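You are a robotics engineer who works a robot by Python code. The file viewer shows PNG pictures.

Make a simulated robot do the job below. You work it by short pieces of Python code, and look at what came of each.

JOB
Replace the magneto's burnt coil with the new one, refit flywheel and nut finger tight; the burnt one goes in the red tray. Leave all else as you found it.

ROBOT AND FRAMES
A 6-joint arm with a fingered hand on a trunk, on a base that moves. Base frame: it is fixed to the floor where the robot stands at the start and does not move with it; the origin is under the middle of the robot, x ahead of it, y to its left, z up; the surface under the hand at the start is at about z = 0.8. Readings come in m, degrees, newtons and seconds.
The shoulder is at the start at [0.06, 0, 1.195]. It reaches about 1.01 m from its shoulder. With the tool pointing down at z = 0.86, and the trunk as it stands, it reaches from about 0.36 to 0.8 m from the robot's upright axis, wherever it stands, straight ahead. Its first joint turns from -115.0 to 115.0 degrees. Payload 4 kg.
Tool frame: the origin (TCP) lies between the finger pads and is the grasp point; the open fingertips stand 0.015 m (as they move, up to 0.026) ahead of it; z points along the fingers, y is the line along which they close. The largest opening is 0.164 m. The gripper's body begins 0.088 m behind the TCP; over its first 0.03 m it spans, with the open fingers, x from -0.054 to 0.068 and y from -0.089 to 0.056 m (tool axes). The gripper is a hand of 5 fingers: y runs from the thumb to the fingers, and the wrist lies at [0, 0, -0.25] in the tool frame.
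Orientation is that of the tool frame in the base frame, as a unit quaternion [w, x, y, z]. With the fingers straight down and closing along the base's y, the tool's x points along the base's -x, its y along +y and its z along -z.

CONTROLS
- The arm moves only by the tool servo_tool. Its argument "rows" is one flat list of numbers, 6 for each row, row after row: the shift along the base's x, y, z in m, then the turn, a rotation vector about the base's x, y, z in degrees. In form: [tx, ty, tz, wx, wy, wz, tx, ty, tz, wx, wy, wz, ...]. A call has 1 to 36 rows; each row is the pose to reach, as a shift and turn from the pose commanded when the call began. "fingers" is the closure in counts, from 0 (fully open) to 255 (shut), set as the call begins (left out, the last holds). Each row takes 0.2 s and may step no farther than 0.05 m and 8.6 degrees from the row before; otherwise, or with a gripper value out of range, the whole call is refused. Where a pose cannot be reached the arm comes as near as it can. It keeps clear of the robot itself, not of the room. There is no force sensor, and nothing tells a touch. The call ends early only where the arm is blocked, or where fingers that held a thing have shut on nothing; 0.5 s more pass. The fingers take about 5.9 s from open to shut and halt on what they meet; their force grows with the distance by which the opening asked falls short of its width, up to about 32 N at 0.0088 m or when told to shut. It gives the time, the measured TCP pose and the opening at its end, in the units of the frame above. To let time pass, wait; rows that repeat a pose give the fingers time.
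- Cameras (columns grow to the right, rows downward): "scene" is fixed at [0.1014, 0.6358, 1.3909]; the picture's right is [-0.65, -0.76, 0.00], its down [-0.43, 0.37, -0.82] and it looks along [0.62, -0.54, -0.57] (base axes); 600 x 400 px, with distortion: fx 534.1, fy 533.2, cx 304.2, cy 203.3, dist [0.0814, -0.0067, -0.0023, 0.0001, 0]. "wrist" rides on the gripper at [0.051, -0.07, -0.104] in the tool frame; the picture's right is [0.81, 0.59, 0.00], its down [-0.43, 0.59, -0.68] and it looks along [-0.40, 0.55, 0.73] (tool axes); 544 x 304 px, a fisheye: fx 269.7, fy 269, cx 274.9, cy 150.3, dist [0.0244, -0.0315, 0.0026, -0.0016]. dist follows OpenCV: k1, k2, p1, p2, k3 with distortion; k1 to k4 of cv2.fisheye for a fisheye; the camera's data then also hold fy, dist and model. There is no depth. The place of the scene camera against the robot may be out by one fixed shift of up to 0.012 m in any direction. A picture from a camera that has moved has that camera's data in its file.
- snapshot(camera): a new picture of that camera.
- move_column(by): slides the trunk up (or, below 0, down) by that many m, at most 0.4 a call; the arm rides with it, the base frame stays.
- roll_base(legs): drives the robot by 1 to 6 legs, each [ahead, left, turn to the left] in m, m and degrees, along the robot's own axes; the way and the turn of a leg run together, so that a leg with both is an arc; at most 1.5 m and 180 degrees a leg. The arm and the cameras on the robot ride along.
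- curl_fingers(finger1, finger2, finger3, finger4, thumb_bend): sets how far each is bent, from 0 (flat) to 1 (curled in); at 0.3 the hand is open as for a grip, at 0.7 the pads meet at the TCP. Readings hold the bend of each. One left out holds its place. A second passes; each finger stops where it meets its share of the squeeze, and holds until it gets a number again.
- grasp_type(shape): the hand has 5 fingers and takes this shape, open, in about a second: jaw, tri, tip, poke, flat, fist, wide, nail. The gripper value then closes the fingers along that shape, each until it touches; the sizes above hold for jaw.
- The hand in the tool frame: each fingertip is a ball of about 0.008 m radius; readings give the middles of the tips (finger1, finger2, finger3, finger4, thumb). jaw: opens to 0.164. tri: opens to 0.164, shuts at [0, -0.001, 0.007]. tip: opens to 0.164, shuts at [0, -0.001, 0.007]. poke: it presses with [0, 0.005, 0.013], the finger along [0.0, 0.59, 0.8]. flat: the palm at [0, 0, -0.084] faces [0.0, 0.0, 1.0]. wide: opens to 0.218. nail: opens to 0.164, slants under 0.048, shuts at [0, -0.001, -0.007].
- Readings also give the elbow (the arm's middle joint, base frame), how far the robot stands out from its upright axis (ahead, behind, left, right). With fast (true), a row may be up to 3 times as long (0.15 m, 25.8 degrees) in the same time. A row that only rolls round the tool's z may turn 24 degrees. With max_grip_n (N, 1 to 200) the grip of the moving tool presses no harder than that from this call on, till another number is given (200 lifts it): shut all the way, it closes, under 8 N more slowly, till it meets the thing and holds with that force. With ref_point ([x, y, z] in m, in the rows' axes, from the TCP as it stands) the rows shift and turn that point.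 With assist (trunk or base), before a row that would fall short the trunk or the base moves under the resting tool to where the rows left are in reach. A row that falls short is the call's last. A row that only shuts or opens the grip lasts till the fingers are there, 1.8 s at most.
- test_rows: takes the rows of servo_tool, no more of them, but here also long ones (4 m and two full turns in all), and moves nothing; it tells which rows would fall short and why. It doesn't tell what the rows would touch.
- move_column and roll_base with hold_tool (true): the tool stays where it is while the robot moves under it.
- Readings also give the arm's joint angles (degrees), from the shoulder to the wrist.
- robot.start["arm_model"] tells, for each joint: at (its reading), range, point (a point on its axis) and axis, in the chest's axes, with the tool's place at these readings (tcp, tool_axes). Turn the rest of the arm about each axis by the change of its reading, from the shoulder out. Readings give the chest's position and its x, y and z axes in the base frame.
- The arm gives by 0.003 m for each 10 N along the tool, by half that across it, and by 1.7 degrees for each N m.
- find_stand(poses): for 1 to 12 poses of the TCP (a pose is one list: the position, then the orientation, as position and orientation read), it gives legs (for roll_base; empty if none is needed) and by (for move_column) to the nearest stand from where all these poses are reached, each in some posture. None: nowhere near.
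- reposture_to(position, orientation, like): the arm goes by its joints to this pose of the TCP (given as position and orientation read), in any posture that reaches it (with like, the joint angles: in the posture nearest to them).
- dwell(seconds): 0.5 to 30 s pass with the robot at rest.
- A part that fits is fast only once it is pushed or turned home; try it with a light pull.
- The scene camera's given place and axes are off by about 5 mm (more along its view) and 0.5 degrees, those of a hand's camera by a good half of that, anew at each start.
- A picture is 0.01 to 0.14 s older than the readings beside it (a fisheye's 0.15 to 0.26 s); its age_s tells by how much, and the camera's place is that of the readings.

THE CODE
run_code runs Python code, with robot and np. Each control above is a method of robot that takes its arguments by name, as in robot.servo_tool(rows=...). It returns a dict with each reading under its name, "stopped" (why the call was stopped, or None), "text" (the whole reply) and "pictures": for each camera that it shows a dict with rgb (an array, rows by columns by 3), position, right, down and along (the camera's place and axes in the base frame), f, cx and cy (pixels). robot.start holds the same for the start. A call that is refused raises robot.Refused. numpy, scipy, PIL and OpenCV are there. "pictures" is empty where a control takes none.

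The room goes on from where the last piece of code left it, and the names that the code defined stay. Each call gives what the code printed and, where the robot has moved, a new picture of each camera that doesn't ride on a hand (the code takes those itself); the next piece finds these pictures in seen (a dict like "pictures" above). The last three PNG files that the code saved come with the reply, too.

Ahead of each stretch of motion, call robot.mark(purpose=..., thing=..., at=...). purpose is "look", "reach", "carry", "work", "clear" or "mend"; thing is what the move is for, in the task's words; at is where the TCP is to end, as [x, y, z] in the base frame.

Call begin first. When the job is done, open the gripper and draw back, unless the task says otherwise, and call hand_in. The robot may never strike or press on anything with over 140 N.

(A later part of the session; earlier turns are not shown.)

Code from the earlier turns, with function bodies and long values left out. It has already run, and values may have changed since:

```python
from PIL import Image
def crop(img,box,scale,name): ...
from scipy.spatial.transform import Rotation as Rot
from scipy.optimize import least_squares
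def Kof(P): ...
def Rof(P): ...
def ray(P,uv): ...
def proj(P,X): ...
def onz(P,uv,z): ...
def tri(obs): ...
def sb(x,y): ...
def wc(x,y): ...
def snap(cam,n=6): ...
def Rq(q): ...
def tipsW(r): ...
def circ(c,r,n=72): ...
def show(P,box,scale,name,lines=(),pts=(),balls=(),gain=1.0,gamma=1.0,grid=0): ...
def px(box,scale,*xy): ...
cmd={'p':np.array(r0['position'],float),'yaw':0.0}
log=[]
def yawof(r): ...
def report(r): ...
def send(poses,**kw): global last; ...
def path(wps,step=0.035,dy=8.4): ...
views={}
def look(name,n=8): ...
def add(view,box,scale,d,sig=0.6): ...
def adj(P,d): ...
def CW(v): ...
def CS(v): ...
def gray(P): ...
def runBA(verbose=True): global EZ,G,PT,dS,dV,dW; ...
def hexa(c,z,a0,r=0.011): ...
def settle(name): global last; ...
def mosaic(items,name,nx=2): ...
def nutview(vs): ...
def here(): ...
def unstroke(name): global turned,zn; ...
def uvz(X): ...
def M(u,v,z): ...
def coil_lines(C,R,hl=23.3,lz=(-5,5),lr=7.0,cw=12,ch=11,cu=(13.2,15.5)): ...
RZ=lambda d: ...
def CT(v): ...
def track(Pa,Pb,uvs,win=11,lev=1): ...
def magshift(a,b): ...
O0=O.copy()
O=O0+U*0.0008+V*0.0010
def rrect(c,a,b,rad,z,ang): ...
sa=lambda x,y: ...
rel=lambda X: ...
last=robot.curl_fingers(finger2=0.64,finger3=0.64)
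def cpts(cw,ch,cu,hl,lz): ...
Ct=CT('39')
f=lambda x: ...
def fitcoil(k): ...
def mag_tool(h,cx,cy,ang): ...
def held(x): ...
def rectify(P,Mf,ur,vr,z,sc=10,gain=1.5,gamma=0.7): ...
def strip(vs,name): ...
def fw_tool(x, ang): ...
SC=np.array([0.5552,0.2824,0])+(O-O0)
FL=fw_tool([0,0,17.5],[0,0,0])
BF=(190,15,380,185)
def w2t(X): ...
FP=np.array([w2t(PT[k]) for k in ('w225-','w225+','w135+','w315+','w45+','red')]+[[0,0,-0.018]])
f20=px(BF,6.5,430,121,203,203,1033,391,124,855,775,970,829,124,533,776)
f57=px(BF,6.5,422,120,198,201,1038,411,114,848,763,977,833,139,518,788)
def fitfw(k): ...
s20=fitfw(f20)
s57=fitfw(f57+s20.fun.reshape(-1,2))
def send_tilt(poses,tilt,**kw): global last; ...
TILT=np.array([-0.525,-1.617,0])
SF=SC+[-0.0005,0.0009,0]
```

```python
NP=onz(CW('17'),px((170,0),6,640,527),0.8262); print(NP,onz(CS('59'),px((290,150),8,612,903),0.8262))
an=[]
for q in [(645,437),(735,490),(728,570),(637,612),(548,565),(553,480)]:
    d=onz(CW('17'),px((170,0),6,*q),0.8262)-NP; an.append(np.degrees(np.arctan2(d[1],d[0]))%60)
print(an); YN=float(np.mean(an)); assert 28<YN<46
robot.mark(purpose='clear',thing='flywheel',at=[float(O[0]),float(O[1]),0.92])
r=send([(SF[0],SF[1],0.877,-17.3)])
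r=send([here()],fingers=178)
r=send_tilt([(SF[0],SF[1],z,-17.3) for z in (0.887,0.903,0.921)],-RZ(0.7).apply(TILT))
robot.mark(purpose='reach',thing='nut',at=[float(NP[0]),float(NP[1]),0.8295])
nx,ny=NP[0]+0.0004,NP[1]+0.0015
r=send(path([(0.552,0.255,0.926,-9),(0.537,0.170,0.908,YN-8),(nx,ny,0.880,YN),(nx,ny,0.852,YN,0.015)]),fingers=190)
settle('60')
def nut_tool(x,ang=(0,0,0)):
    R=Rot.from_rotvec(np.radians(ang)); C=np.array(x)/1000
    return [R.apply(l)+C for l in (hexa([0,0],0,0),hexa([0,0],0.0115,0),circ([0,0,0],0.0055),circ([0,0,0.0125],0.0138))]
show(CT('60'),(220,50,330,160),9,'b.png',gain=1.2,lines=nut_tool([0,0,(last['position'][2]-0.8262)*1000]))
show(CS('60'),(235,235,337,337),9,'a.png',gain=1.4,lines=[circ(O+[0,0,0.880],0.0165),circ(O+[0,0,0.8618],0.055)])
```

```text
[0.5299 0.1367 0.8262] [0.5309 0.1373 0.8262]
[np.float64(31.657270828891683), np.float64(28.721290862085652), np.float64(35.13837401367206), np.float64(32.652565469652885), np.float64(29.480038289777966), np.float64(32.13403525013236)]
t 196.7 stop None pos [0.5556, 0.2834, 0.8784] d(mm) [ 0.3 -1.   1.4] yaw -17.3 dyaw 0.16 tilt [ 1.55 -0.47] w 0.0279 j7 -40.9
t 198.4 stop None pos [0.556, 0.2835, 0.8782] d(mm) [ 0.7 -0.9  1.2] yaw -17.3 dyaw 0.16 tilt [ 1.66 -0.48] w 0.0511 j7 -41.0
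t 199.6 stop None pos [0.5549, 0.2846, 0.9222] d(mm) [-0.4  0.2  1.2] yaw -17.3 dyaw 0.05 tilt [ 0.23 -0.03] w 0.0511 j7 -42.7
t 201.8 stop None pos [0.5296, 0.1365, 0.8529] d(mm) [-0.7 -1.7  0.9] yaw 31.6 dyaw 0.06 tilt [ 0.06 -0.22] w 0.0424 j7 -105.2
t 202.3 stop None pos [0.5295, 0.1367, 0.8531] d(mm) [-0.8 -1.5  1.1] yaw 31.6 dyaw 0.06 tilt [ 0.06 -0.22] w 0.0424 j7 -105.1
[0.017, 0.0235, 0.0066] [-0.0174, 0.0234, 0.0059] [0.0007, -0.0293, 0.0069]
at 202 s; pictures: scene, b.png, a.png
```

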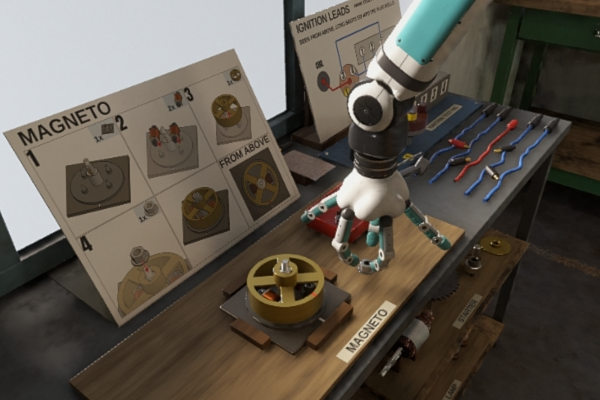

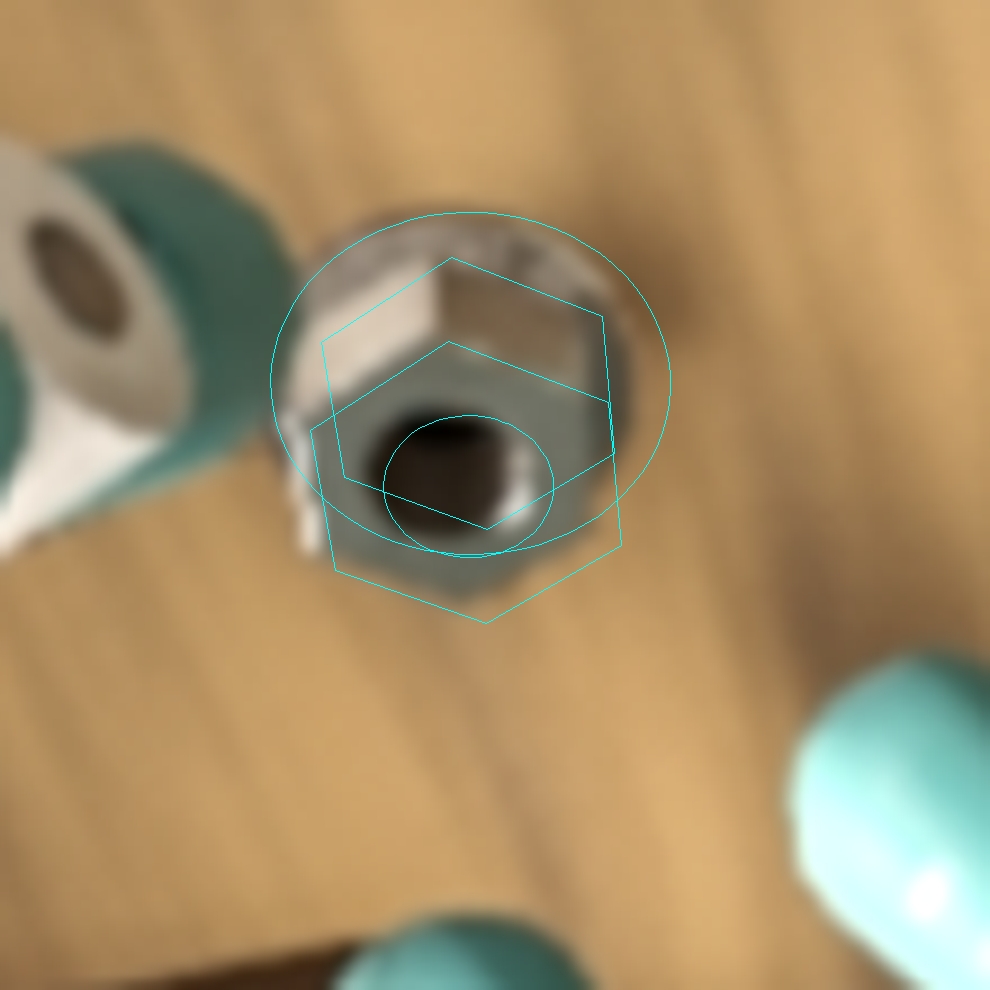

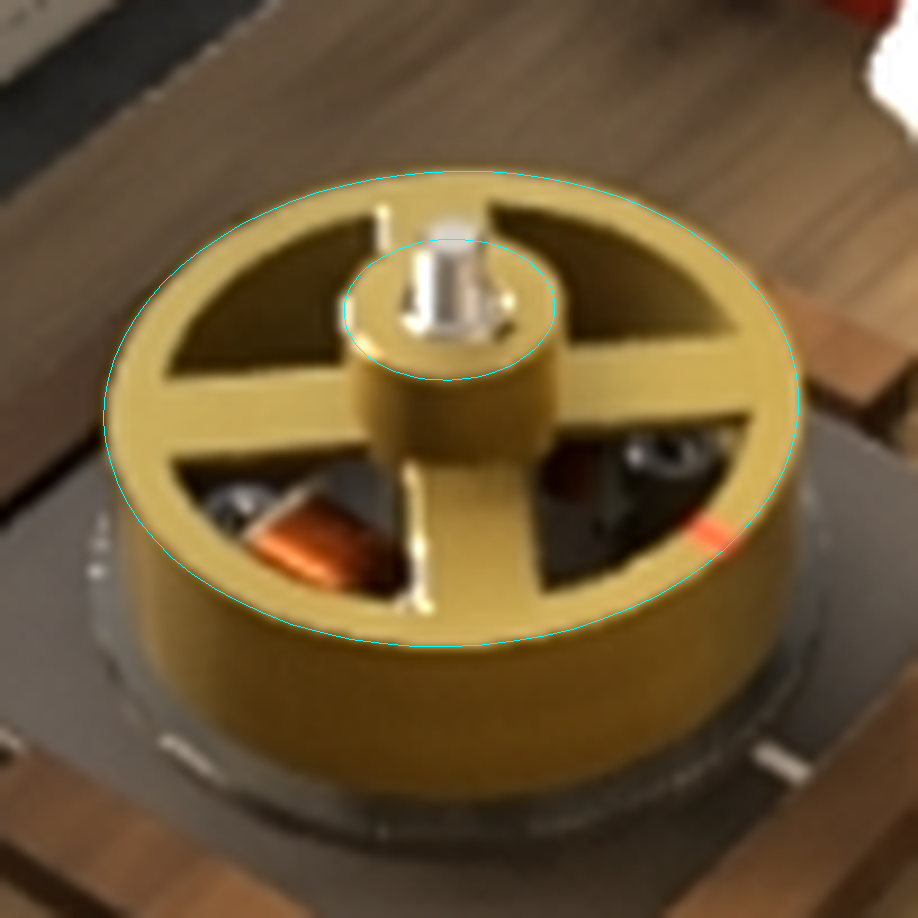

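```python
nx+=0.00125; ny-=0.0006
r=send(path([(nx,ny,0.8275,YN,0.009)]))
r=send([here()],fingers=255,max_grip_n=12); print(last['fingertips'])
settle('61')
assert 0.013<last['width']<0.02
robot.mark(purpose='carry',thing='nut',at=[float(O[0]),float(O[1]),0.903])
sx,sy=0.5554+0.0006,0.2822+0.0011
r=send(path([(nx,ny,0.840,YN,0.007),(nx,ny,0.875,YN+2,0.02),(0.537,0.165,0.915,50),(0.552,0.255,0.930,92),(sx,sy,0.925,106,0.02),(sx,sy,0.916,106)]))
settle('62')
mosaic([((CT(v),(240,70,320,155),8.5),dict(gain=1.3,lines=nut_tool([0,0,2.5])+([circ([0,0,last['position'][2]-0.880],0.0165)] if v=='62' else []))) for v in ('61','62')],'b.png')
show(CT('62'),(160,0,390,190),5.5,'c.png',gain=1.3,lines=fw_tool([0,0,(last['position'][2]-0.8618)*1000],[0,0,0]))
show(CS('62'),(255,220,325,290),12,'a.png',gain=1.4,pts=[M(0,0,894.2),M(0,0,914.5)])
```

```text
t 203.2 stop None pos [0.5307, 0.135, 0.8294] d(mm) [-0.8 -2.6  1.9] yaw 31.6 dyaw -0.2 tilt [-0.08 -0.14] w 0.0424 j7 -105.4
t 205.1 stop None pos [0.5305, 0.1347, 0.8296] d(mm) [-1.  -2.9  2.1] yaw 31.6 dyaw -0.2 tilt [-0.08 -0.14] w 0.0168 j7 -105.4
[[0.102, -0.0327, -0.0016], [0.0073, 0.0098, 0.0053], [-0.0102, 0.0142, 0.0058], [-0.1025, -0.0336, -0.0023], [0.0008, -0.0143, 0.0061]]
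t 205.6 stop None pos [0.5305, 0.1347, 0.8297] d(mm) [-1.  -2.9  2.2] yaw 31.6 dyaw -0.2 tilt [-0.08 -0.14] w 0.0168 j7 -105.4
[0.0079, 0.0113, 0.0064] [-0.0115, 0.0139, 0.0061] [0.0008, -0.0143, 0.0061]
t 208.9 stop None pos [0.5544, 0.2822, 0.9153] d(mm) [-1.6 -1.1 -0.7] yaw 106.0 dyaw -0.06 tilt [0.05 0.25] w 0.0164 j7 -166.7
t 209.4 stop None pos [0.5543, 0.2821, 0.9155] d(mm) [-1.7 -1.2 -0.5] yaw 106.0 dyaw -0.06 tilt [0.05 0.25] w 0.0164 j7 -166.7
[0.0071, 0.0107, 0.0064] [-0.0115, 0.0139, 0.0061] [0.0008, -0.0143, 0.0061]
at 209 s; pictures: scene, b.png, c.png, a.png
```

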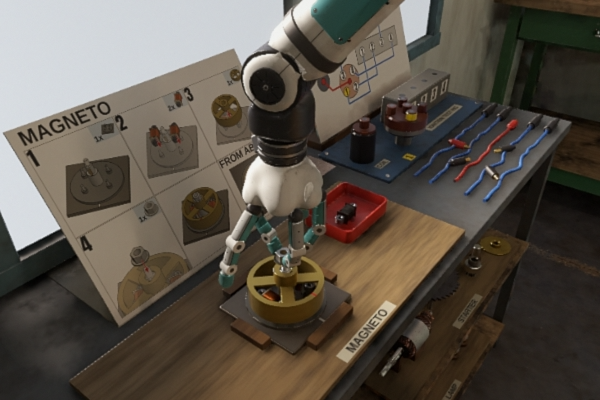

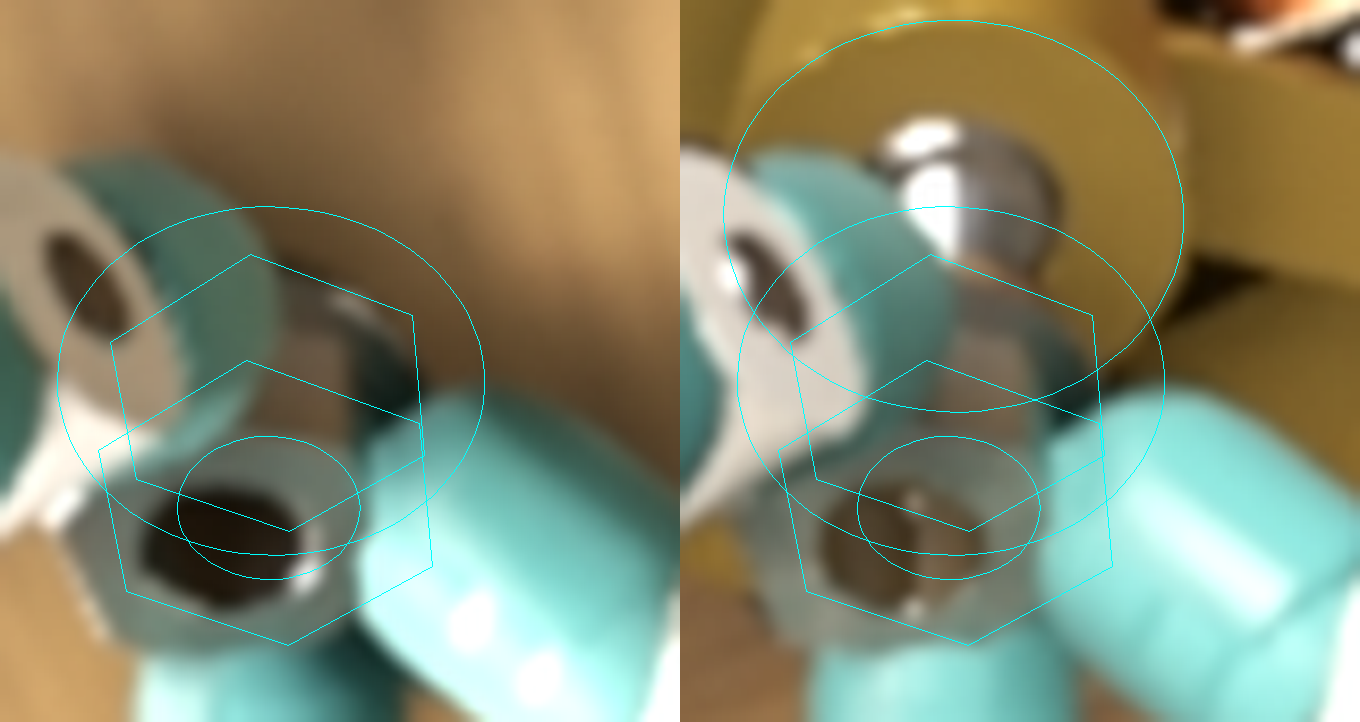

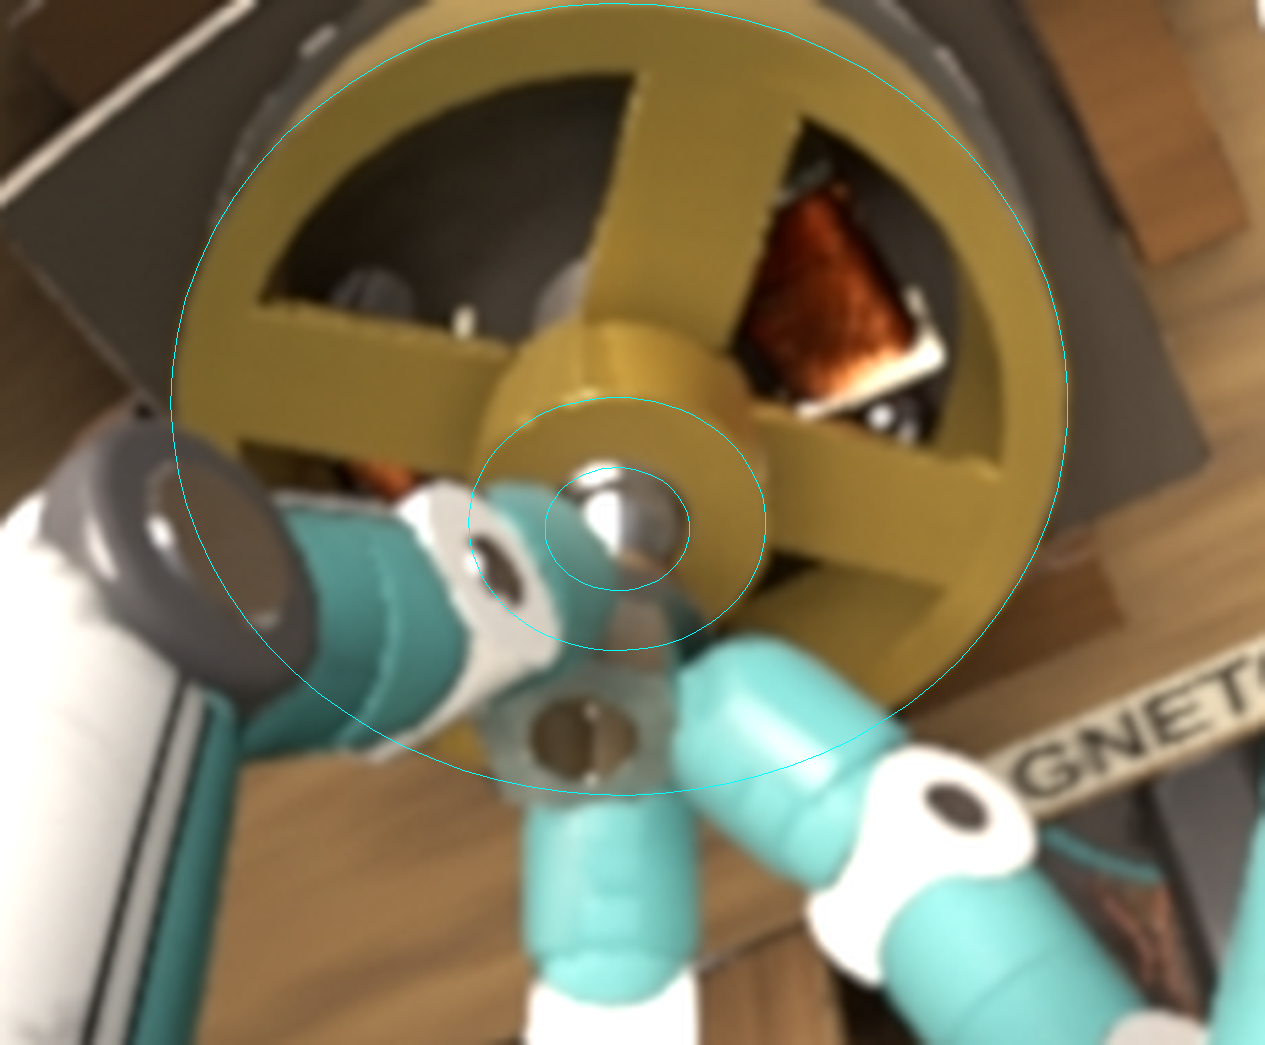

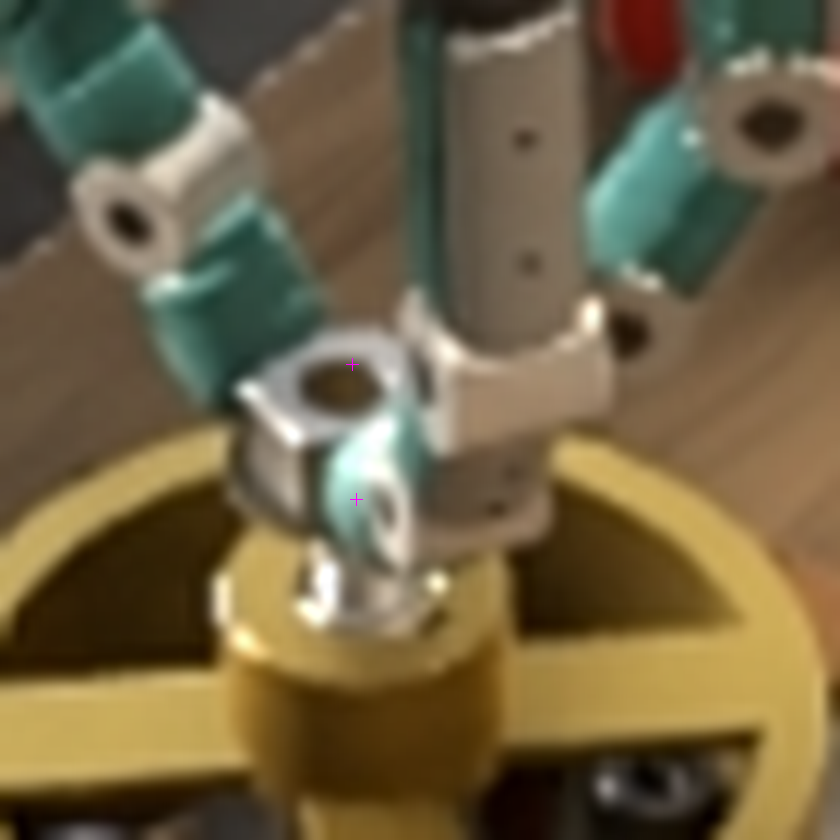

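```python
def t2w(v,X):  # tool point to base, TCP taken as over the stud as the wrist picture shows
    return RZ(views[v]['cmd'][1]).apply(np.array(X)*[-1,1,-1])+M(0,0,915.5)
for z in (0.0015,0.0025,0.0035):
    a=onz(CT('62'),px((240,70),8.5,223,545),z); print(a*1000,uvz(t2w('62',a)),uvz(onz(CS('62'),px((255,220),12,341-5,386),0.9155-z)))
a=onz(CT('62'),px((240,70),8.5,223,545),0.0025)*1000
def nut2(x,ang):
    R=Rot.from_rotvec(np.radians([ang[0],ang[1],0]))*RZ(ang[2]); C=np.array(x)/1000
    Ls=[hexa([0,0],0,0,0.0107),hexa([0,0],0.0115,0,0.0107),circ([0,0,0],0.0052),circ([0,0,0.0115],0.013),circ([0,0,0.014],0.013)]
    return [R.apply(l)+C for l in Ls]
N=nut2(a,(0,0,-18))
a16=onz(CT('15'),px((245,75),9,902-630,468),0.0025)*1000
mosaic([((CT('61'),(232,80,312,155),8.5),dict(gain=1.5,gamma=0.8,lines=N)),((CT('62'),(232,80,312,155),8.5),dict(gain=1.5,gamma=0.8,lines=N)),((CS('62'),(265,235,305,272),17),dict(gain=1.5,gamma=0.8,lines=[t2w('62',l) for l in N])),((CT('15'),(232,80,312,155),8.5),dict(gain=1.5,gamma=0.8,lines=nut2(a16,(0,0,6))))],'b.png')
```

```text
[-3.3773 -0.068   1.5   ] [ -0.2   3.4 914. ] [ -0.6   3.6 914. ]
[-3.8904  0.5636  2.5   ] [ -0.9   3.8 913. ] [  0.2   2.7 913. ]
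[-4.4035  1.1952  3.5   ] [ -1.5   4.3 912. ] [  1.    1.8 912. ]
at 209 s; pictures: b.png
```

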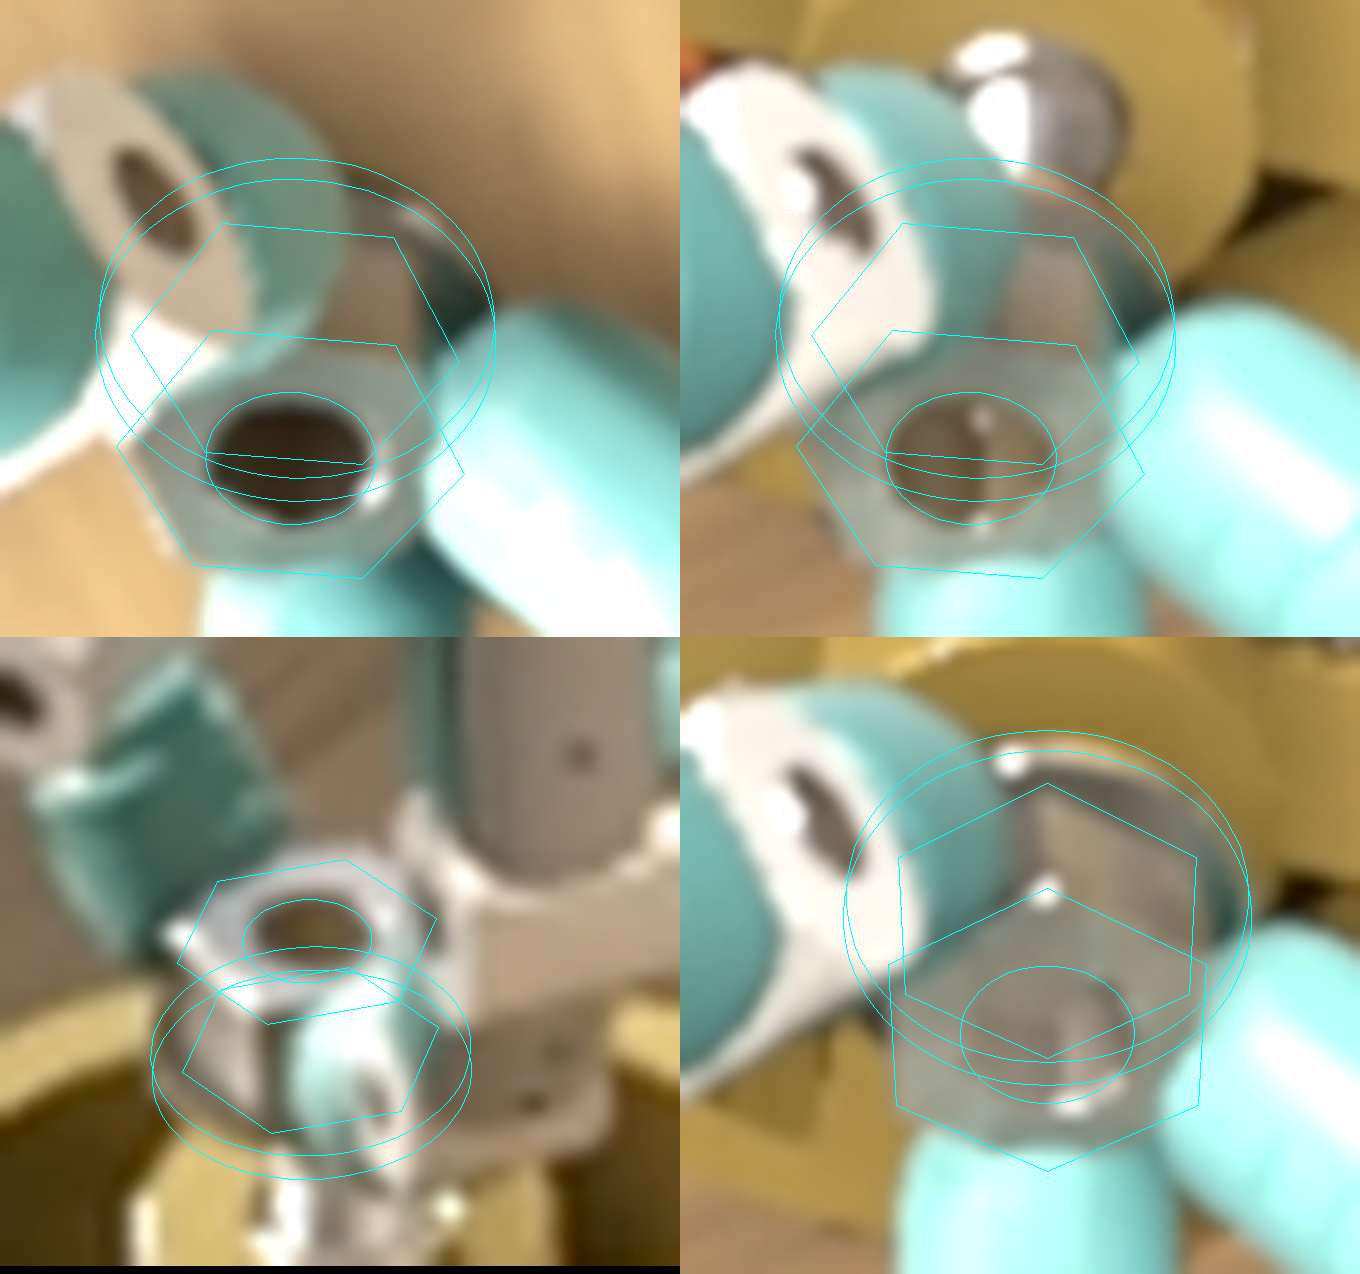

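```python
EC=np.array([-0.0035,0.0001,0])
def ecc(yaw,z): 
    d=RZ(yaw).apply(EC*[-1,1,-1]); return (sx-d[0],sy-d[1],z,yaw)
r=send([ecc(106,z) for z in (0.914,0.9115,0.909,0.907,0.905,0.903,0.9012)])
settle('63')
L2=[circ(M(0,0,880),0.0165)]
mosaic([((CT(v),(240,70,320,155),8),dict(gain=1.4)) for v in ('14','63')]+[((CS(v),(265,245,307,287),15),dict(gain=1.4,lines=L2,pts=[M(0,0,894.2)])) for v in ('14','63')],'b.png')
```

```text
t 211.3 stop None pos [0.5555, 0.2786, 0.9037] d(mm) [-1.6 -1.4  2.5] yaw 106.0 dyaw -0.15 tilt [0.07 0.09] w 0.0154 j7 -166.9
t 211.8 stop None pos [0.5558, 0.2786, 0.9037] d(mm) [-1.3 -1.4  2.5] yaw 106.0 dyaw -0.15 tilt [-0.09  0.07] w 0.0151 j7 -166.9
[0.0078, 0.0111, 0.0058] [-0.0099, 0.0138, 0.0063] [-0.0003, -0.0151, 0.0063]
at 212 s; pictures: scene, b.png
```

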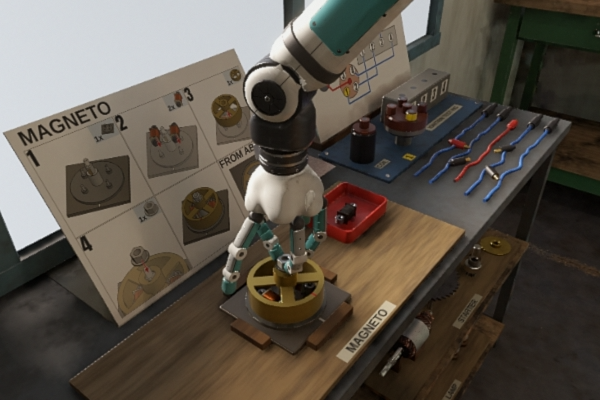

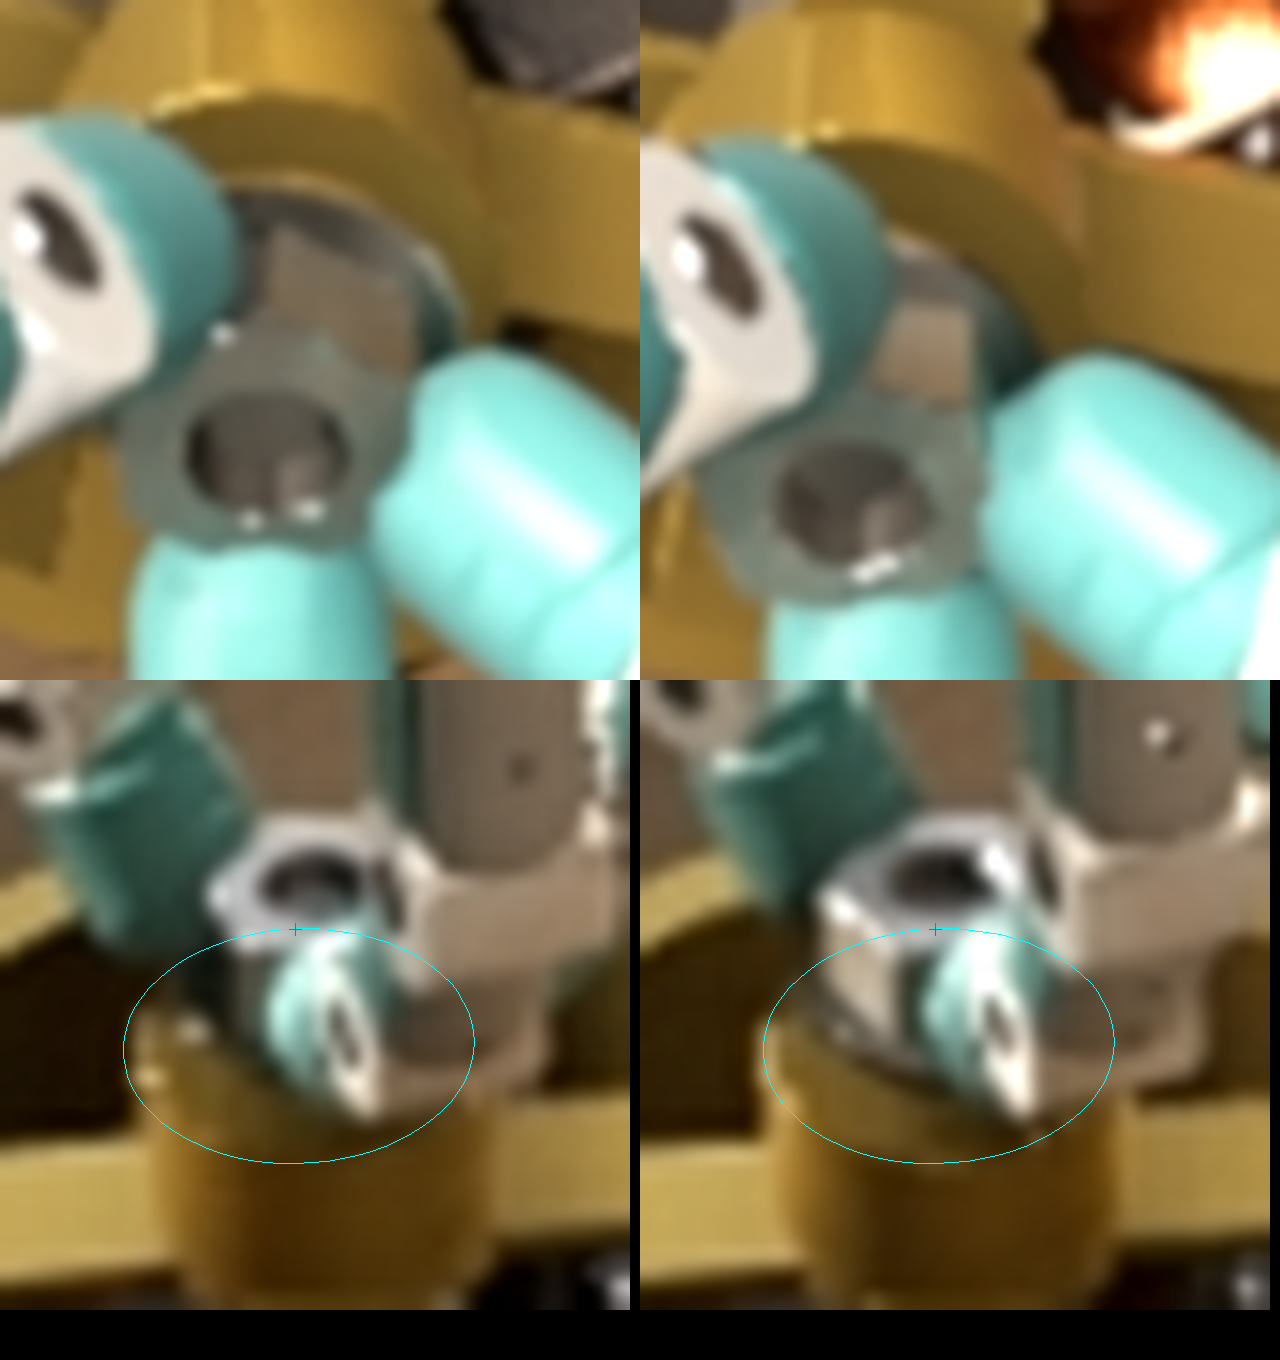

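```python
mosaic([((CT(v),(240,70,320,155),7),dict(gain=1.4)) for v in ('6','14','63')]+[((CS(v),(265,245,307,287),13),dict(gain=1.4)) for v in ('6','14','63')],'a.png',3)
Image.fromarray(views['63']['S']['rgb']).resize((1200,800),Image.LANCZOS).save('b.png')
Image.fromarray(views['63']['W']['rgb']).resize((1088,608),Image.LANCZOS).save('c.png')
print(EC)
for i,(p,y,r) in enumerate(log[:40]): print(i,p.round(4),round(y,1),r['position'],r['width'],r['time_s'])
```

```text
Traceback (most recent call last):
  File "code79", line 2, in <module>
    Image.fromarray(views['63']['S']['rgb']).resize((1200,800),Image.LANCZOS).save('b.png')
    ~~~~~~~~~~~~~~~^^^^^^^^^^^^^^^^^^^^^^^^^
TypeError: Cannot handle this data type: (1, 1, 3), <f8
at 212 s; pictures: a.png
```

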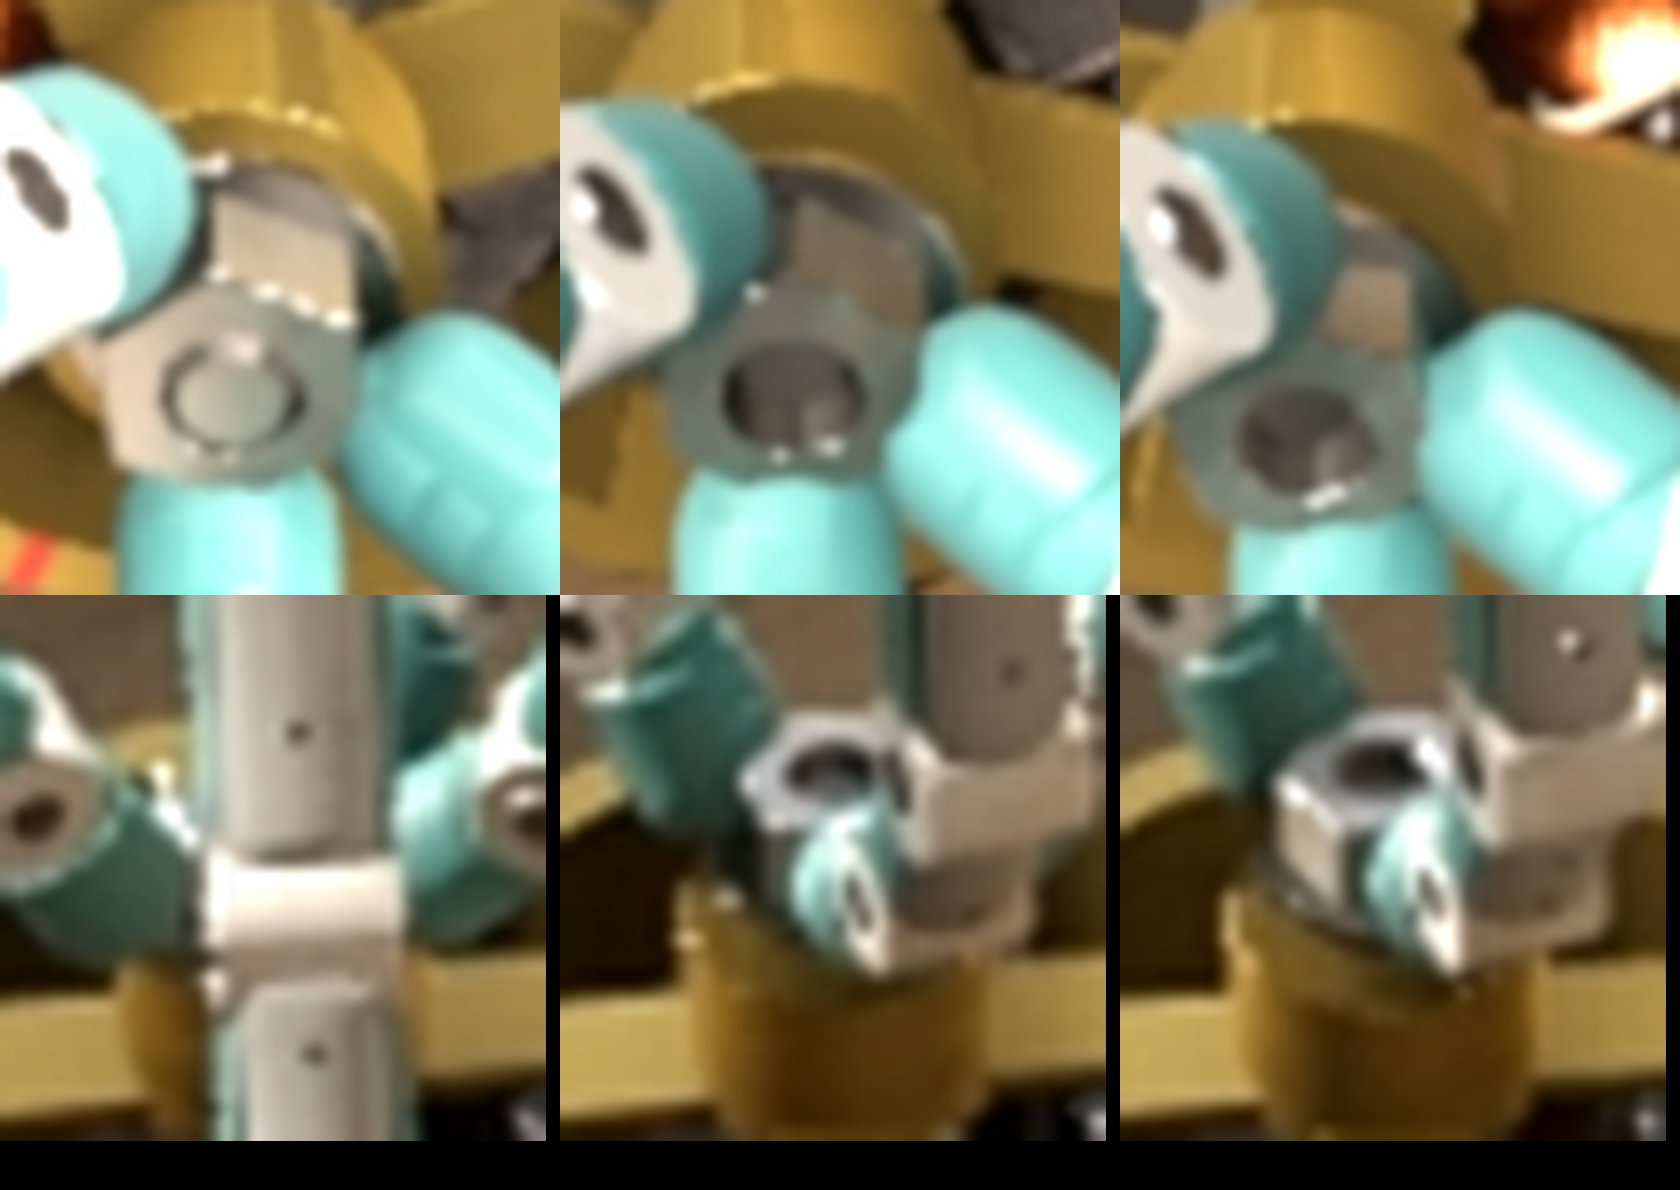

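```python
print(EC)
for i,(p,y,r) in enumerate(log[:34]): print(i,p.round(4),round(y,1),r['position'],r['width'],r['time_s'])
show(CS('63'),(0,0,600,400),2,'b.png'); show(CW('63'),(0,0,544,304),2,'c.png')
```

```text
[-0.0035  0.0001  0.    ]
0 [0.555 0.24  0.985] -67.0 [0.5543, 0.2379, 0.9852] 0.0663 3.7
1 [0.56  0.275 0.955] -142.0 [0.5593, 0.2749, 0.9569] 0.0669 5.9
2 [0.56  0.275 0.925] -209.0 [0.5598, 0.2722, 0.927] 0.0519 8.1
3 [0.5554 0.2826 0.8963] -198.0 [0.556, 0.2807, 0.8975] 0.0405 9.9
4 [0.5549 0.2825 0.8972] -198.0 [0.554, 0.2808, 0.8983] 0.0234 11.2
5 [0.5549 0.2825 0.8972] -138.0 [0.5525, 0.2787, 0.8992] 0.0164 13.2
6 [0.5554 0.2825 0.8972] -18.0 [0.559, 0.2828, 0.8994] 0.0164 16.0
7 [0.5554 0.2825 0.8975] 72.0 [0.5543, 0.2849, 0.8997] 0.0156 18.0
8 [0.5554 0.2825 0.9   ] 106.0 [0.5529, 0.2831, 0.8995] 0.0157 19.6
9 [0.5554 0.2825 0.8975] 106.0 [0.5553, 0.2815, 0.8988] 0.0235 21.0
10 [0.5554 0.2825 0.8975] -209.0 [0.5551, 0.282, 0.8985] 0.0328 24.4
11 [0.5554 0.2825 0.8975] -209.0 [0.5552, 0.2818, 0.8987] 0.0149 25.9
12 [0.5554 0.2825 0.901 ] 106.0 [0.5539, 0.2824, 0.8992] 0.0154 30.0
13 [0.5554 0.2822 0.8983] 106.0 [0.5544, 0.2799, 0.8989] 0.021 31.4
14 [0.5554 0.2822 0.8983] -200.0 [0.5542, 0.2801, 0.8997] 0.0328 34.8
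15 [0.5554 0.2822 0.8983] -200.0 [0.5531, 0.2803, 0.8996] 0.0141 36.5
16 [0.5554 0.2822 0.9021] 106.0 [0.5538, 0.282, 0.9009] 0.0143 40.1
17 [0.5554 0.2822 0.8991] 106.0 [0.5548, 0.281, 0.9006] 0.0191 41.5
18 [0.5554 0.2822 0.8991] -200.0 [0.5555, 0.2816, 0.9009] 0.0342 45.0
19 [0.5554 0.2822 0.8991] -200.0 [0.5552, 0.2811, 0.9014] 0.0159 46.7
20 [0.5554 0.2822 0.9029] 106.0 [0.5548, 0.282, 0.9013] 0.016 50.4
21 [0.5554 0.2822 0.901 ] 106.0 [0.5542, 0.2798, 0.9022] 0.028 51.9
22 [0.5554 0.2822 0.901 ] -200.0 [0.5553, 0.2797, 0.9011] 0.0344 55.2
23 [0.5554 0.2822 0.901 ] -200.0 [0.5551, 0.2821, 0.9018] 0.016 56.9
24 [0.5554 0.2822 0.9053] 106.0 [0.5543, 0.2819, 0.9057] 0.0157 60.6
25 [0.5337 0.14   0.842 ] 40.0 [0.5334, 0.1376, 0.844] 0.0156 64.4
26 [0.5337 0.14   0.8266] 40.0 [0.5325, 0.1382, 0.8269] 0.016 65.9
27 [0.5337 0.14   0.8266] 40.0 [0.5325, 0.1382, 0.827] 0.0351 67.4
28 [0.5337 0.14   0.865 ] 40.0 [0.5345, 0.1397, 0.8671] 0.0545 68.3
29 [0.5554 0.2824 0.918 ] -18.0 [0.5549, 0.2807, 0.9178] 0.0547 70.8
30 [0.5552 0.2824 0.8795] -18.0 [0.5548, 0.2814, 0.8789] 0.0547 72.2
31 [0.5552 0.2824 0.8795] -18.0 [0.5547, 0.2814, 0.8786] 0.0294 74.1
32 [0.5552 0.2824 0.8945] -18.0 [0.5543, 0.2805, 0.8966] 0.0296 76.0
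33 [0.521 0.449 0.868] -18.0 [0.52, 0.4495, 0.8695] 0.0291 80.5
at 212 s; pictures: b.png, c.png
```

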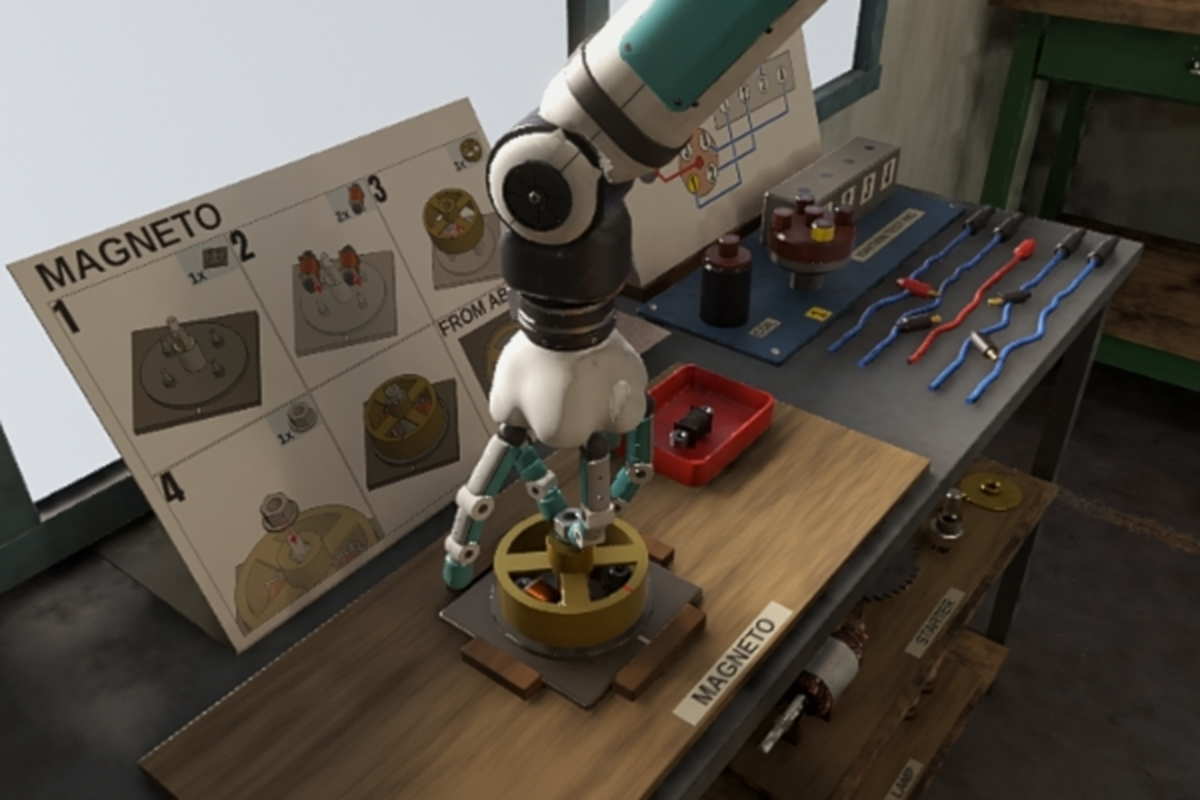

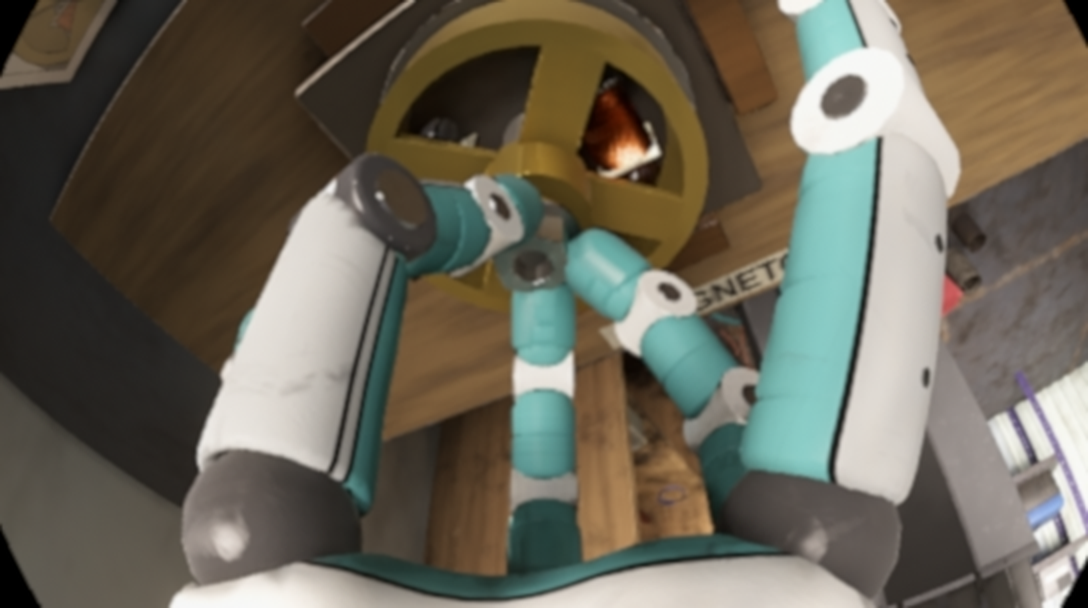

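```python
robot.mark(purpose='work',thing='nut',at=[sx,sy,0.897])
ys=np.linspace(106,-44,10)[1:]
send([ecc(y,0.9012-1.5e-3*(106-y)/360) for y in ys],fingers=255,max_grip_n=14)
print(last['fingertips']); look('64')
def nv(vs,f='a.png'): mosaic([((CT(v),(240,70,320,155),7),dict(gain=1.4)) for v in vs]+[((CS(v),(265,245,307,287),13),dict(gain=1.4)) for v in vs],f,len(vs))
nv(['63','64'])
```

```text
t 214.1 stop None pos [0.5524, 0.284, 0.9032] d(mm) [-1.  -1.7  2.6] yaw -44.0 dyaw 0.06 tilt [-0.02  0.26] w 0.0152 j7 -16.5
[[0.0889, -0.0286, 0.0048], [0.0078, 0.0111, 0.0058], [-0.0099, 0.0138, 0.0063], [-0.089, -0.0287, 0.0055], [-0.0003, -0.0151, 0.0063]]
at 214 s; pictures: scene, a.png
```

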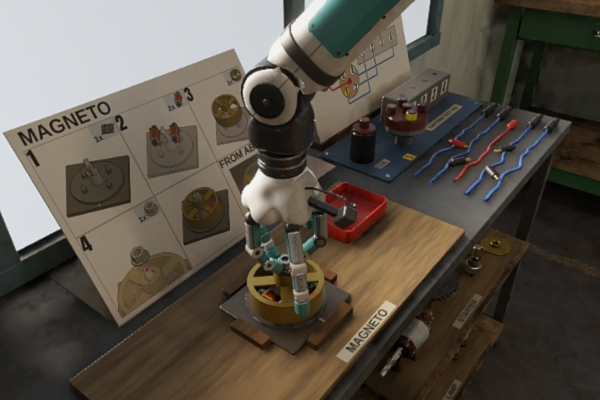

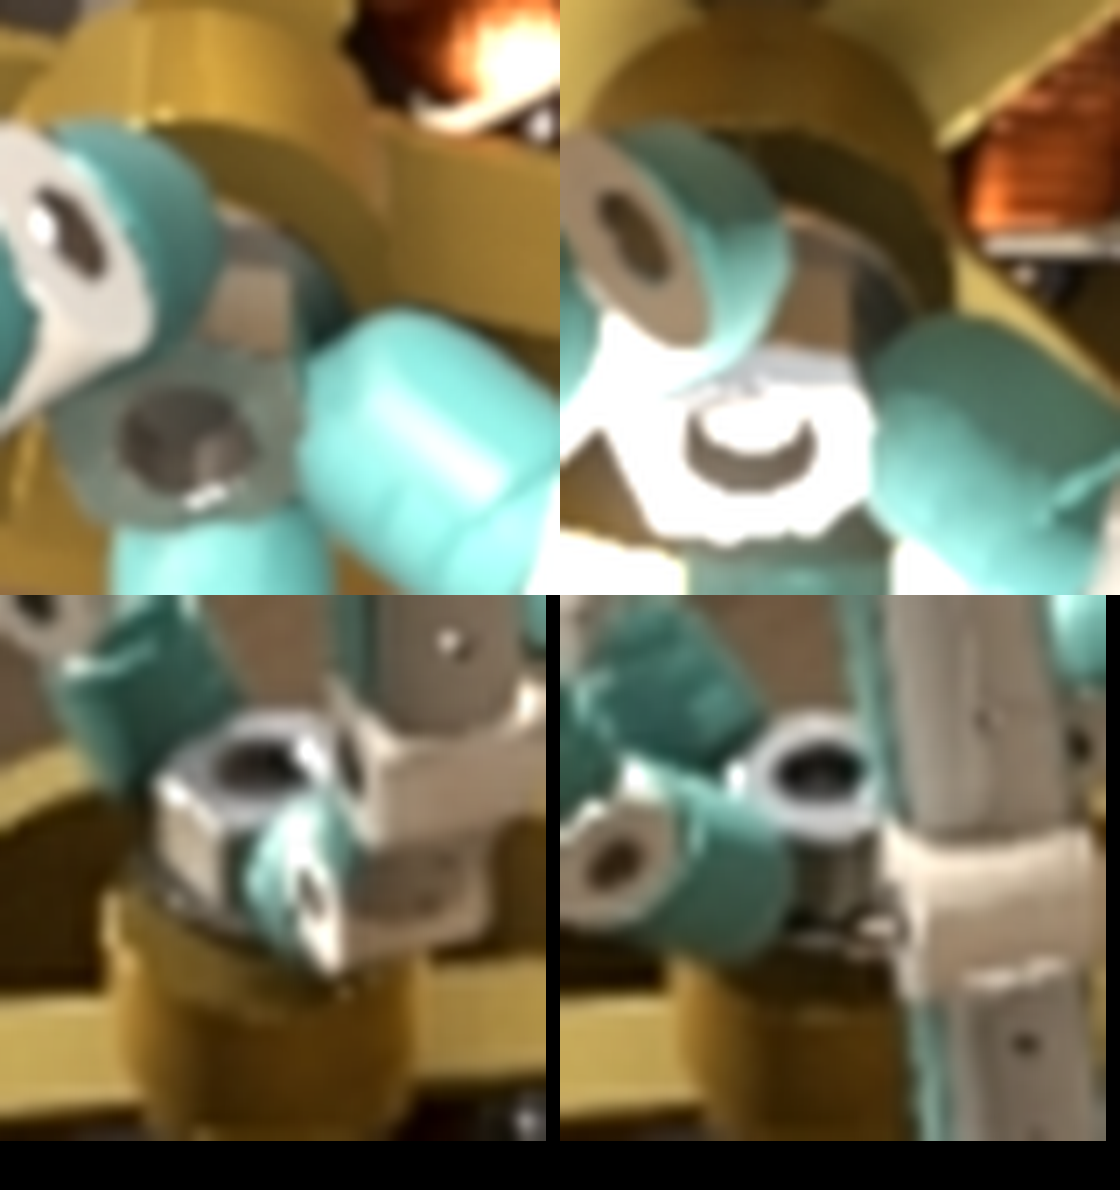

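```python
ys=np.linspace(-44,-226,11)[1:]
send([ecc(y,0.9012-1.5e-3*(106-y)/360) for y in ys])
print(last['fingertips']); look('65')
def nv(vs,f='a.png',g=1.1): mosaic([((CT(v),(240,70,320,155),7),dict(gain=g)) for v in vs]+[((CS(v),(265,245,307,287),13),dict(gain=1.4)) for v in vs],f,len(vs))
nv(['63','64','65'])
```

```text
t 216.6 stop None pos [0.5581, 0.2785, 0.9013] d(mm) [-0.4 -2.4  1.5] yaw -226.0 dyaw -0.05 tilt [-0.41 -0.08] w 0.016 j7 165.0
[[0.0889, -0.0286, 0.0048], [0.0066, 0.0101, 0.0063], [-0.0105, 0.0139, 0.0066], [-0.089, -0.0287, 0.0055], [-0.0003, -0.0151, 0.0063]]
at 217 s; pictures: scene, a.png
```

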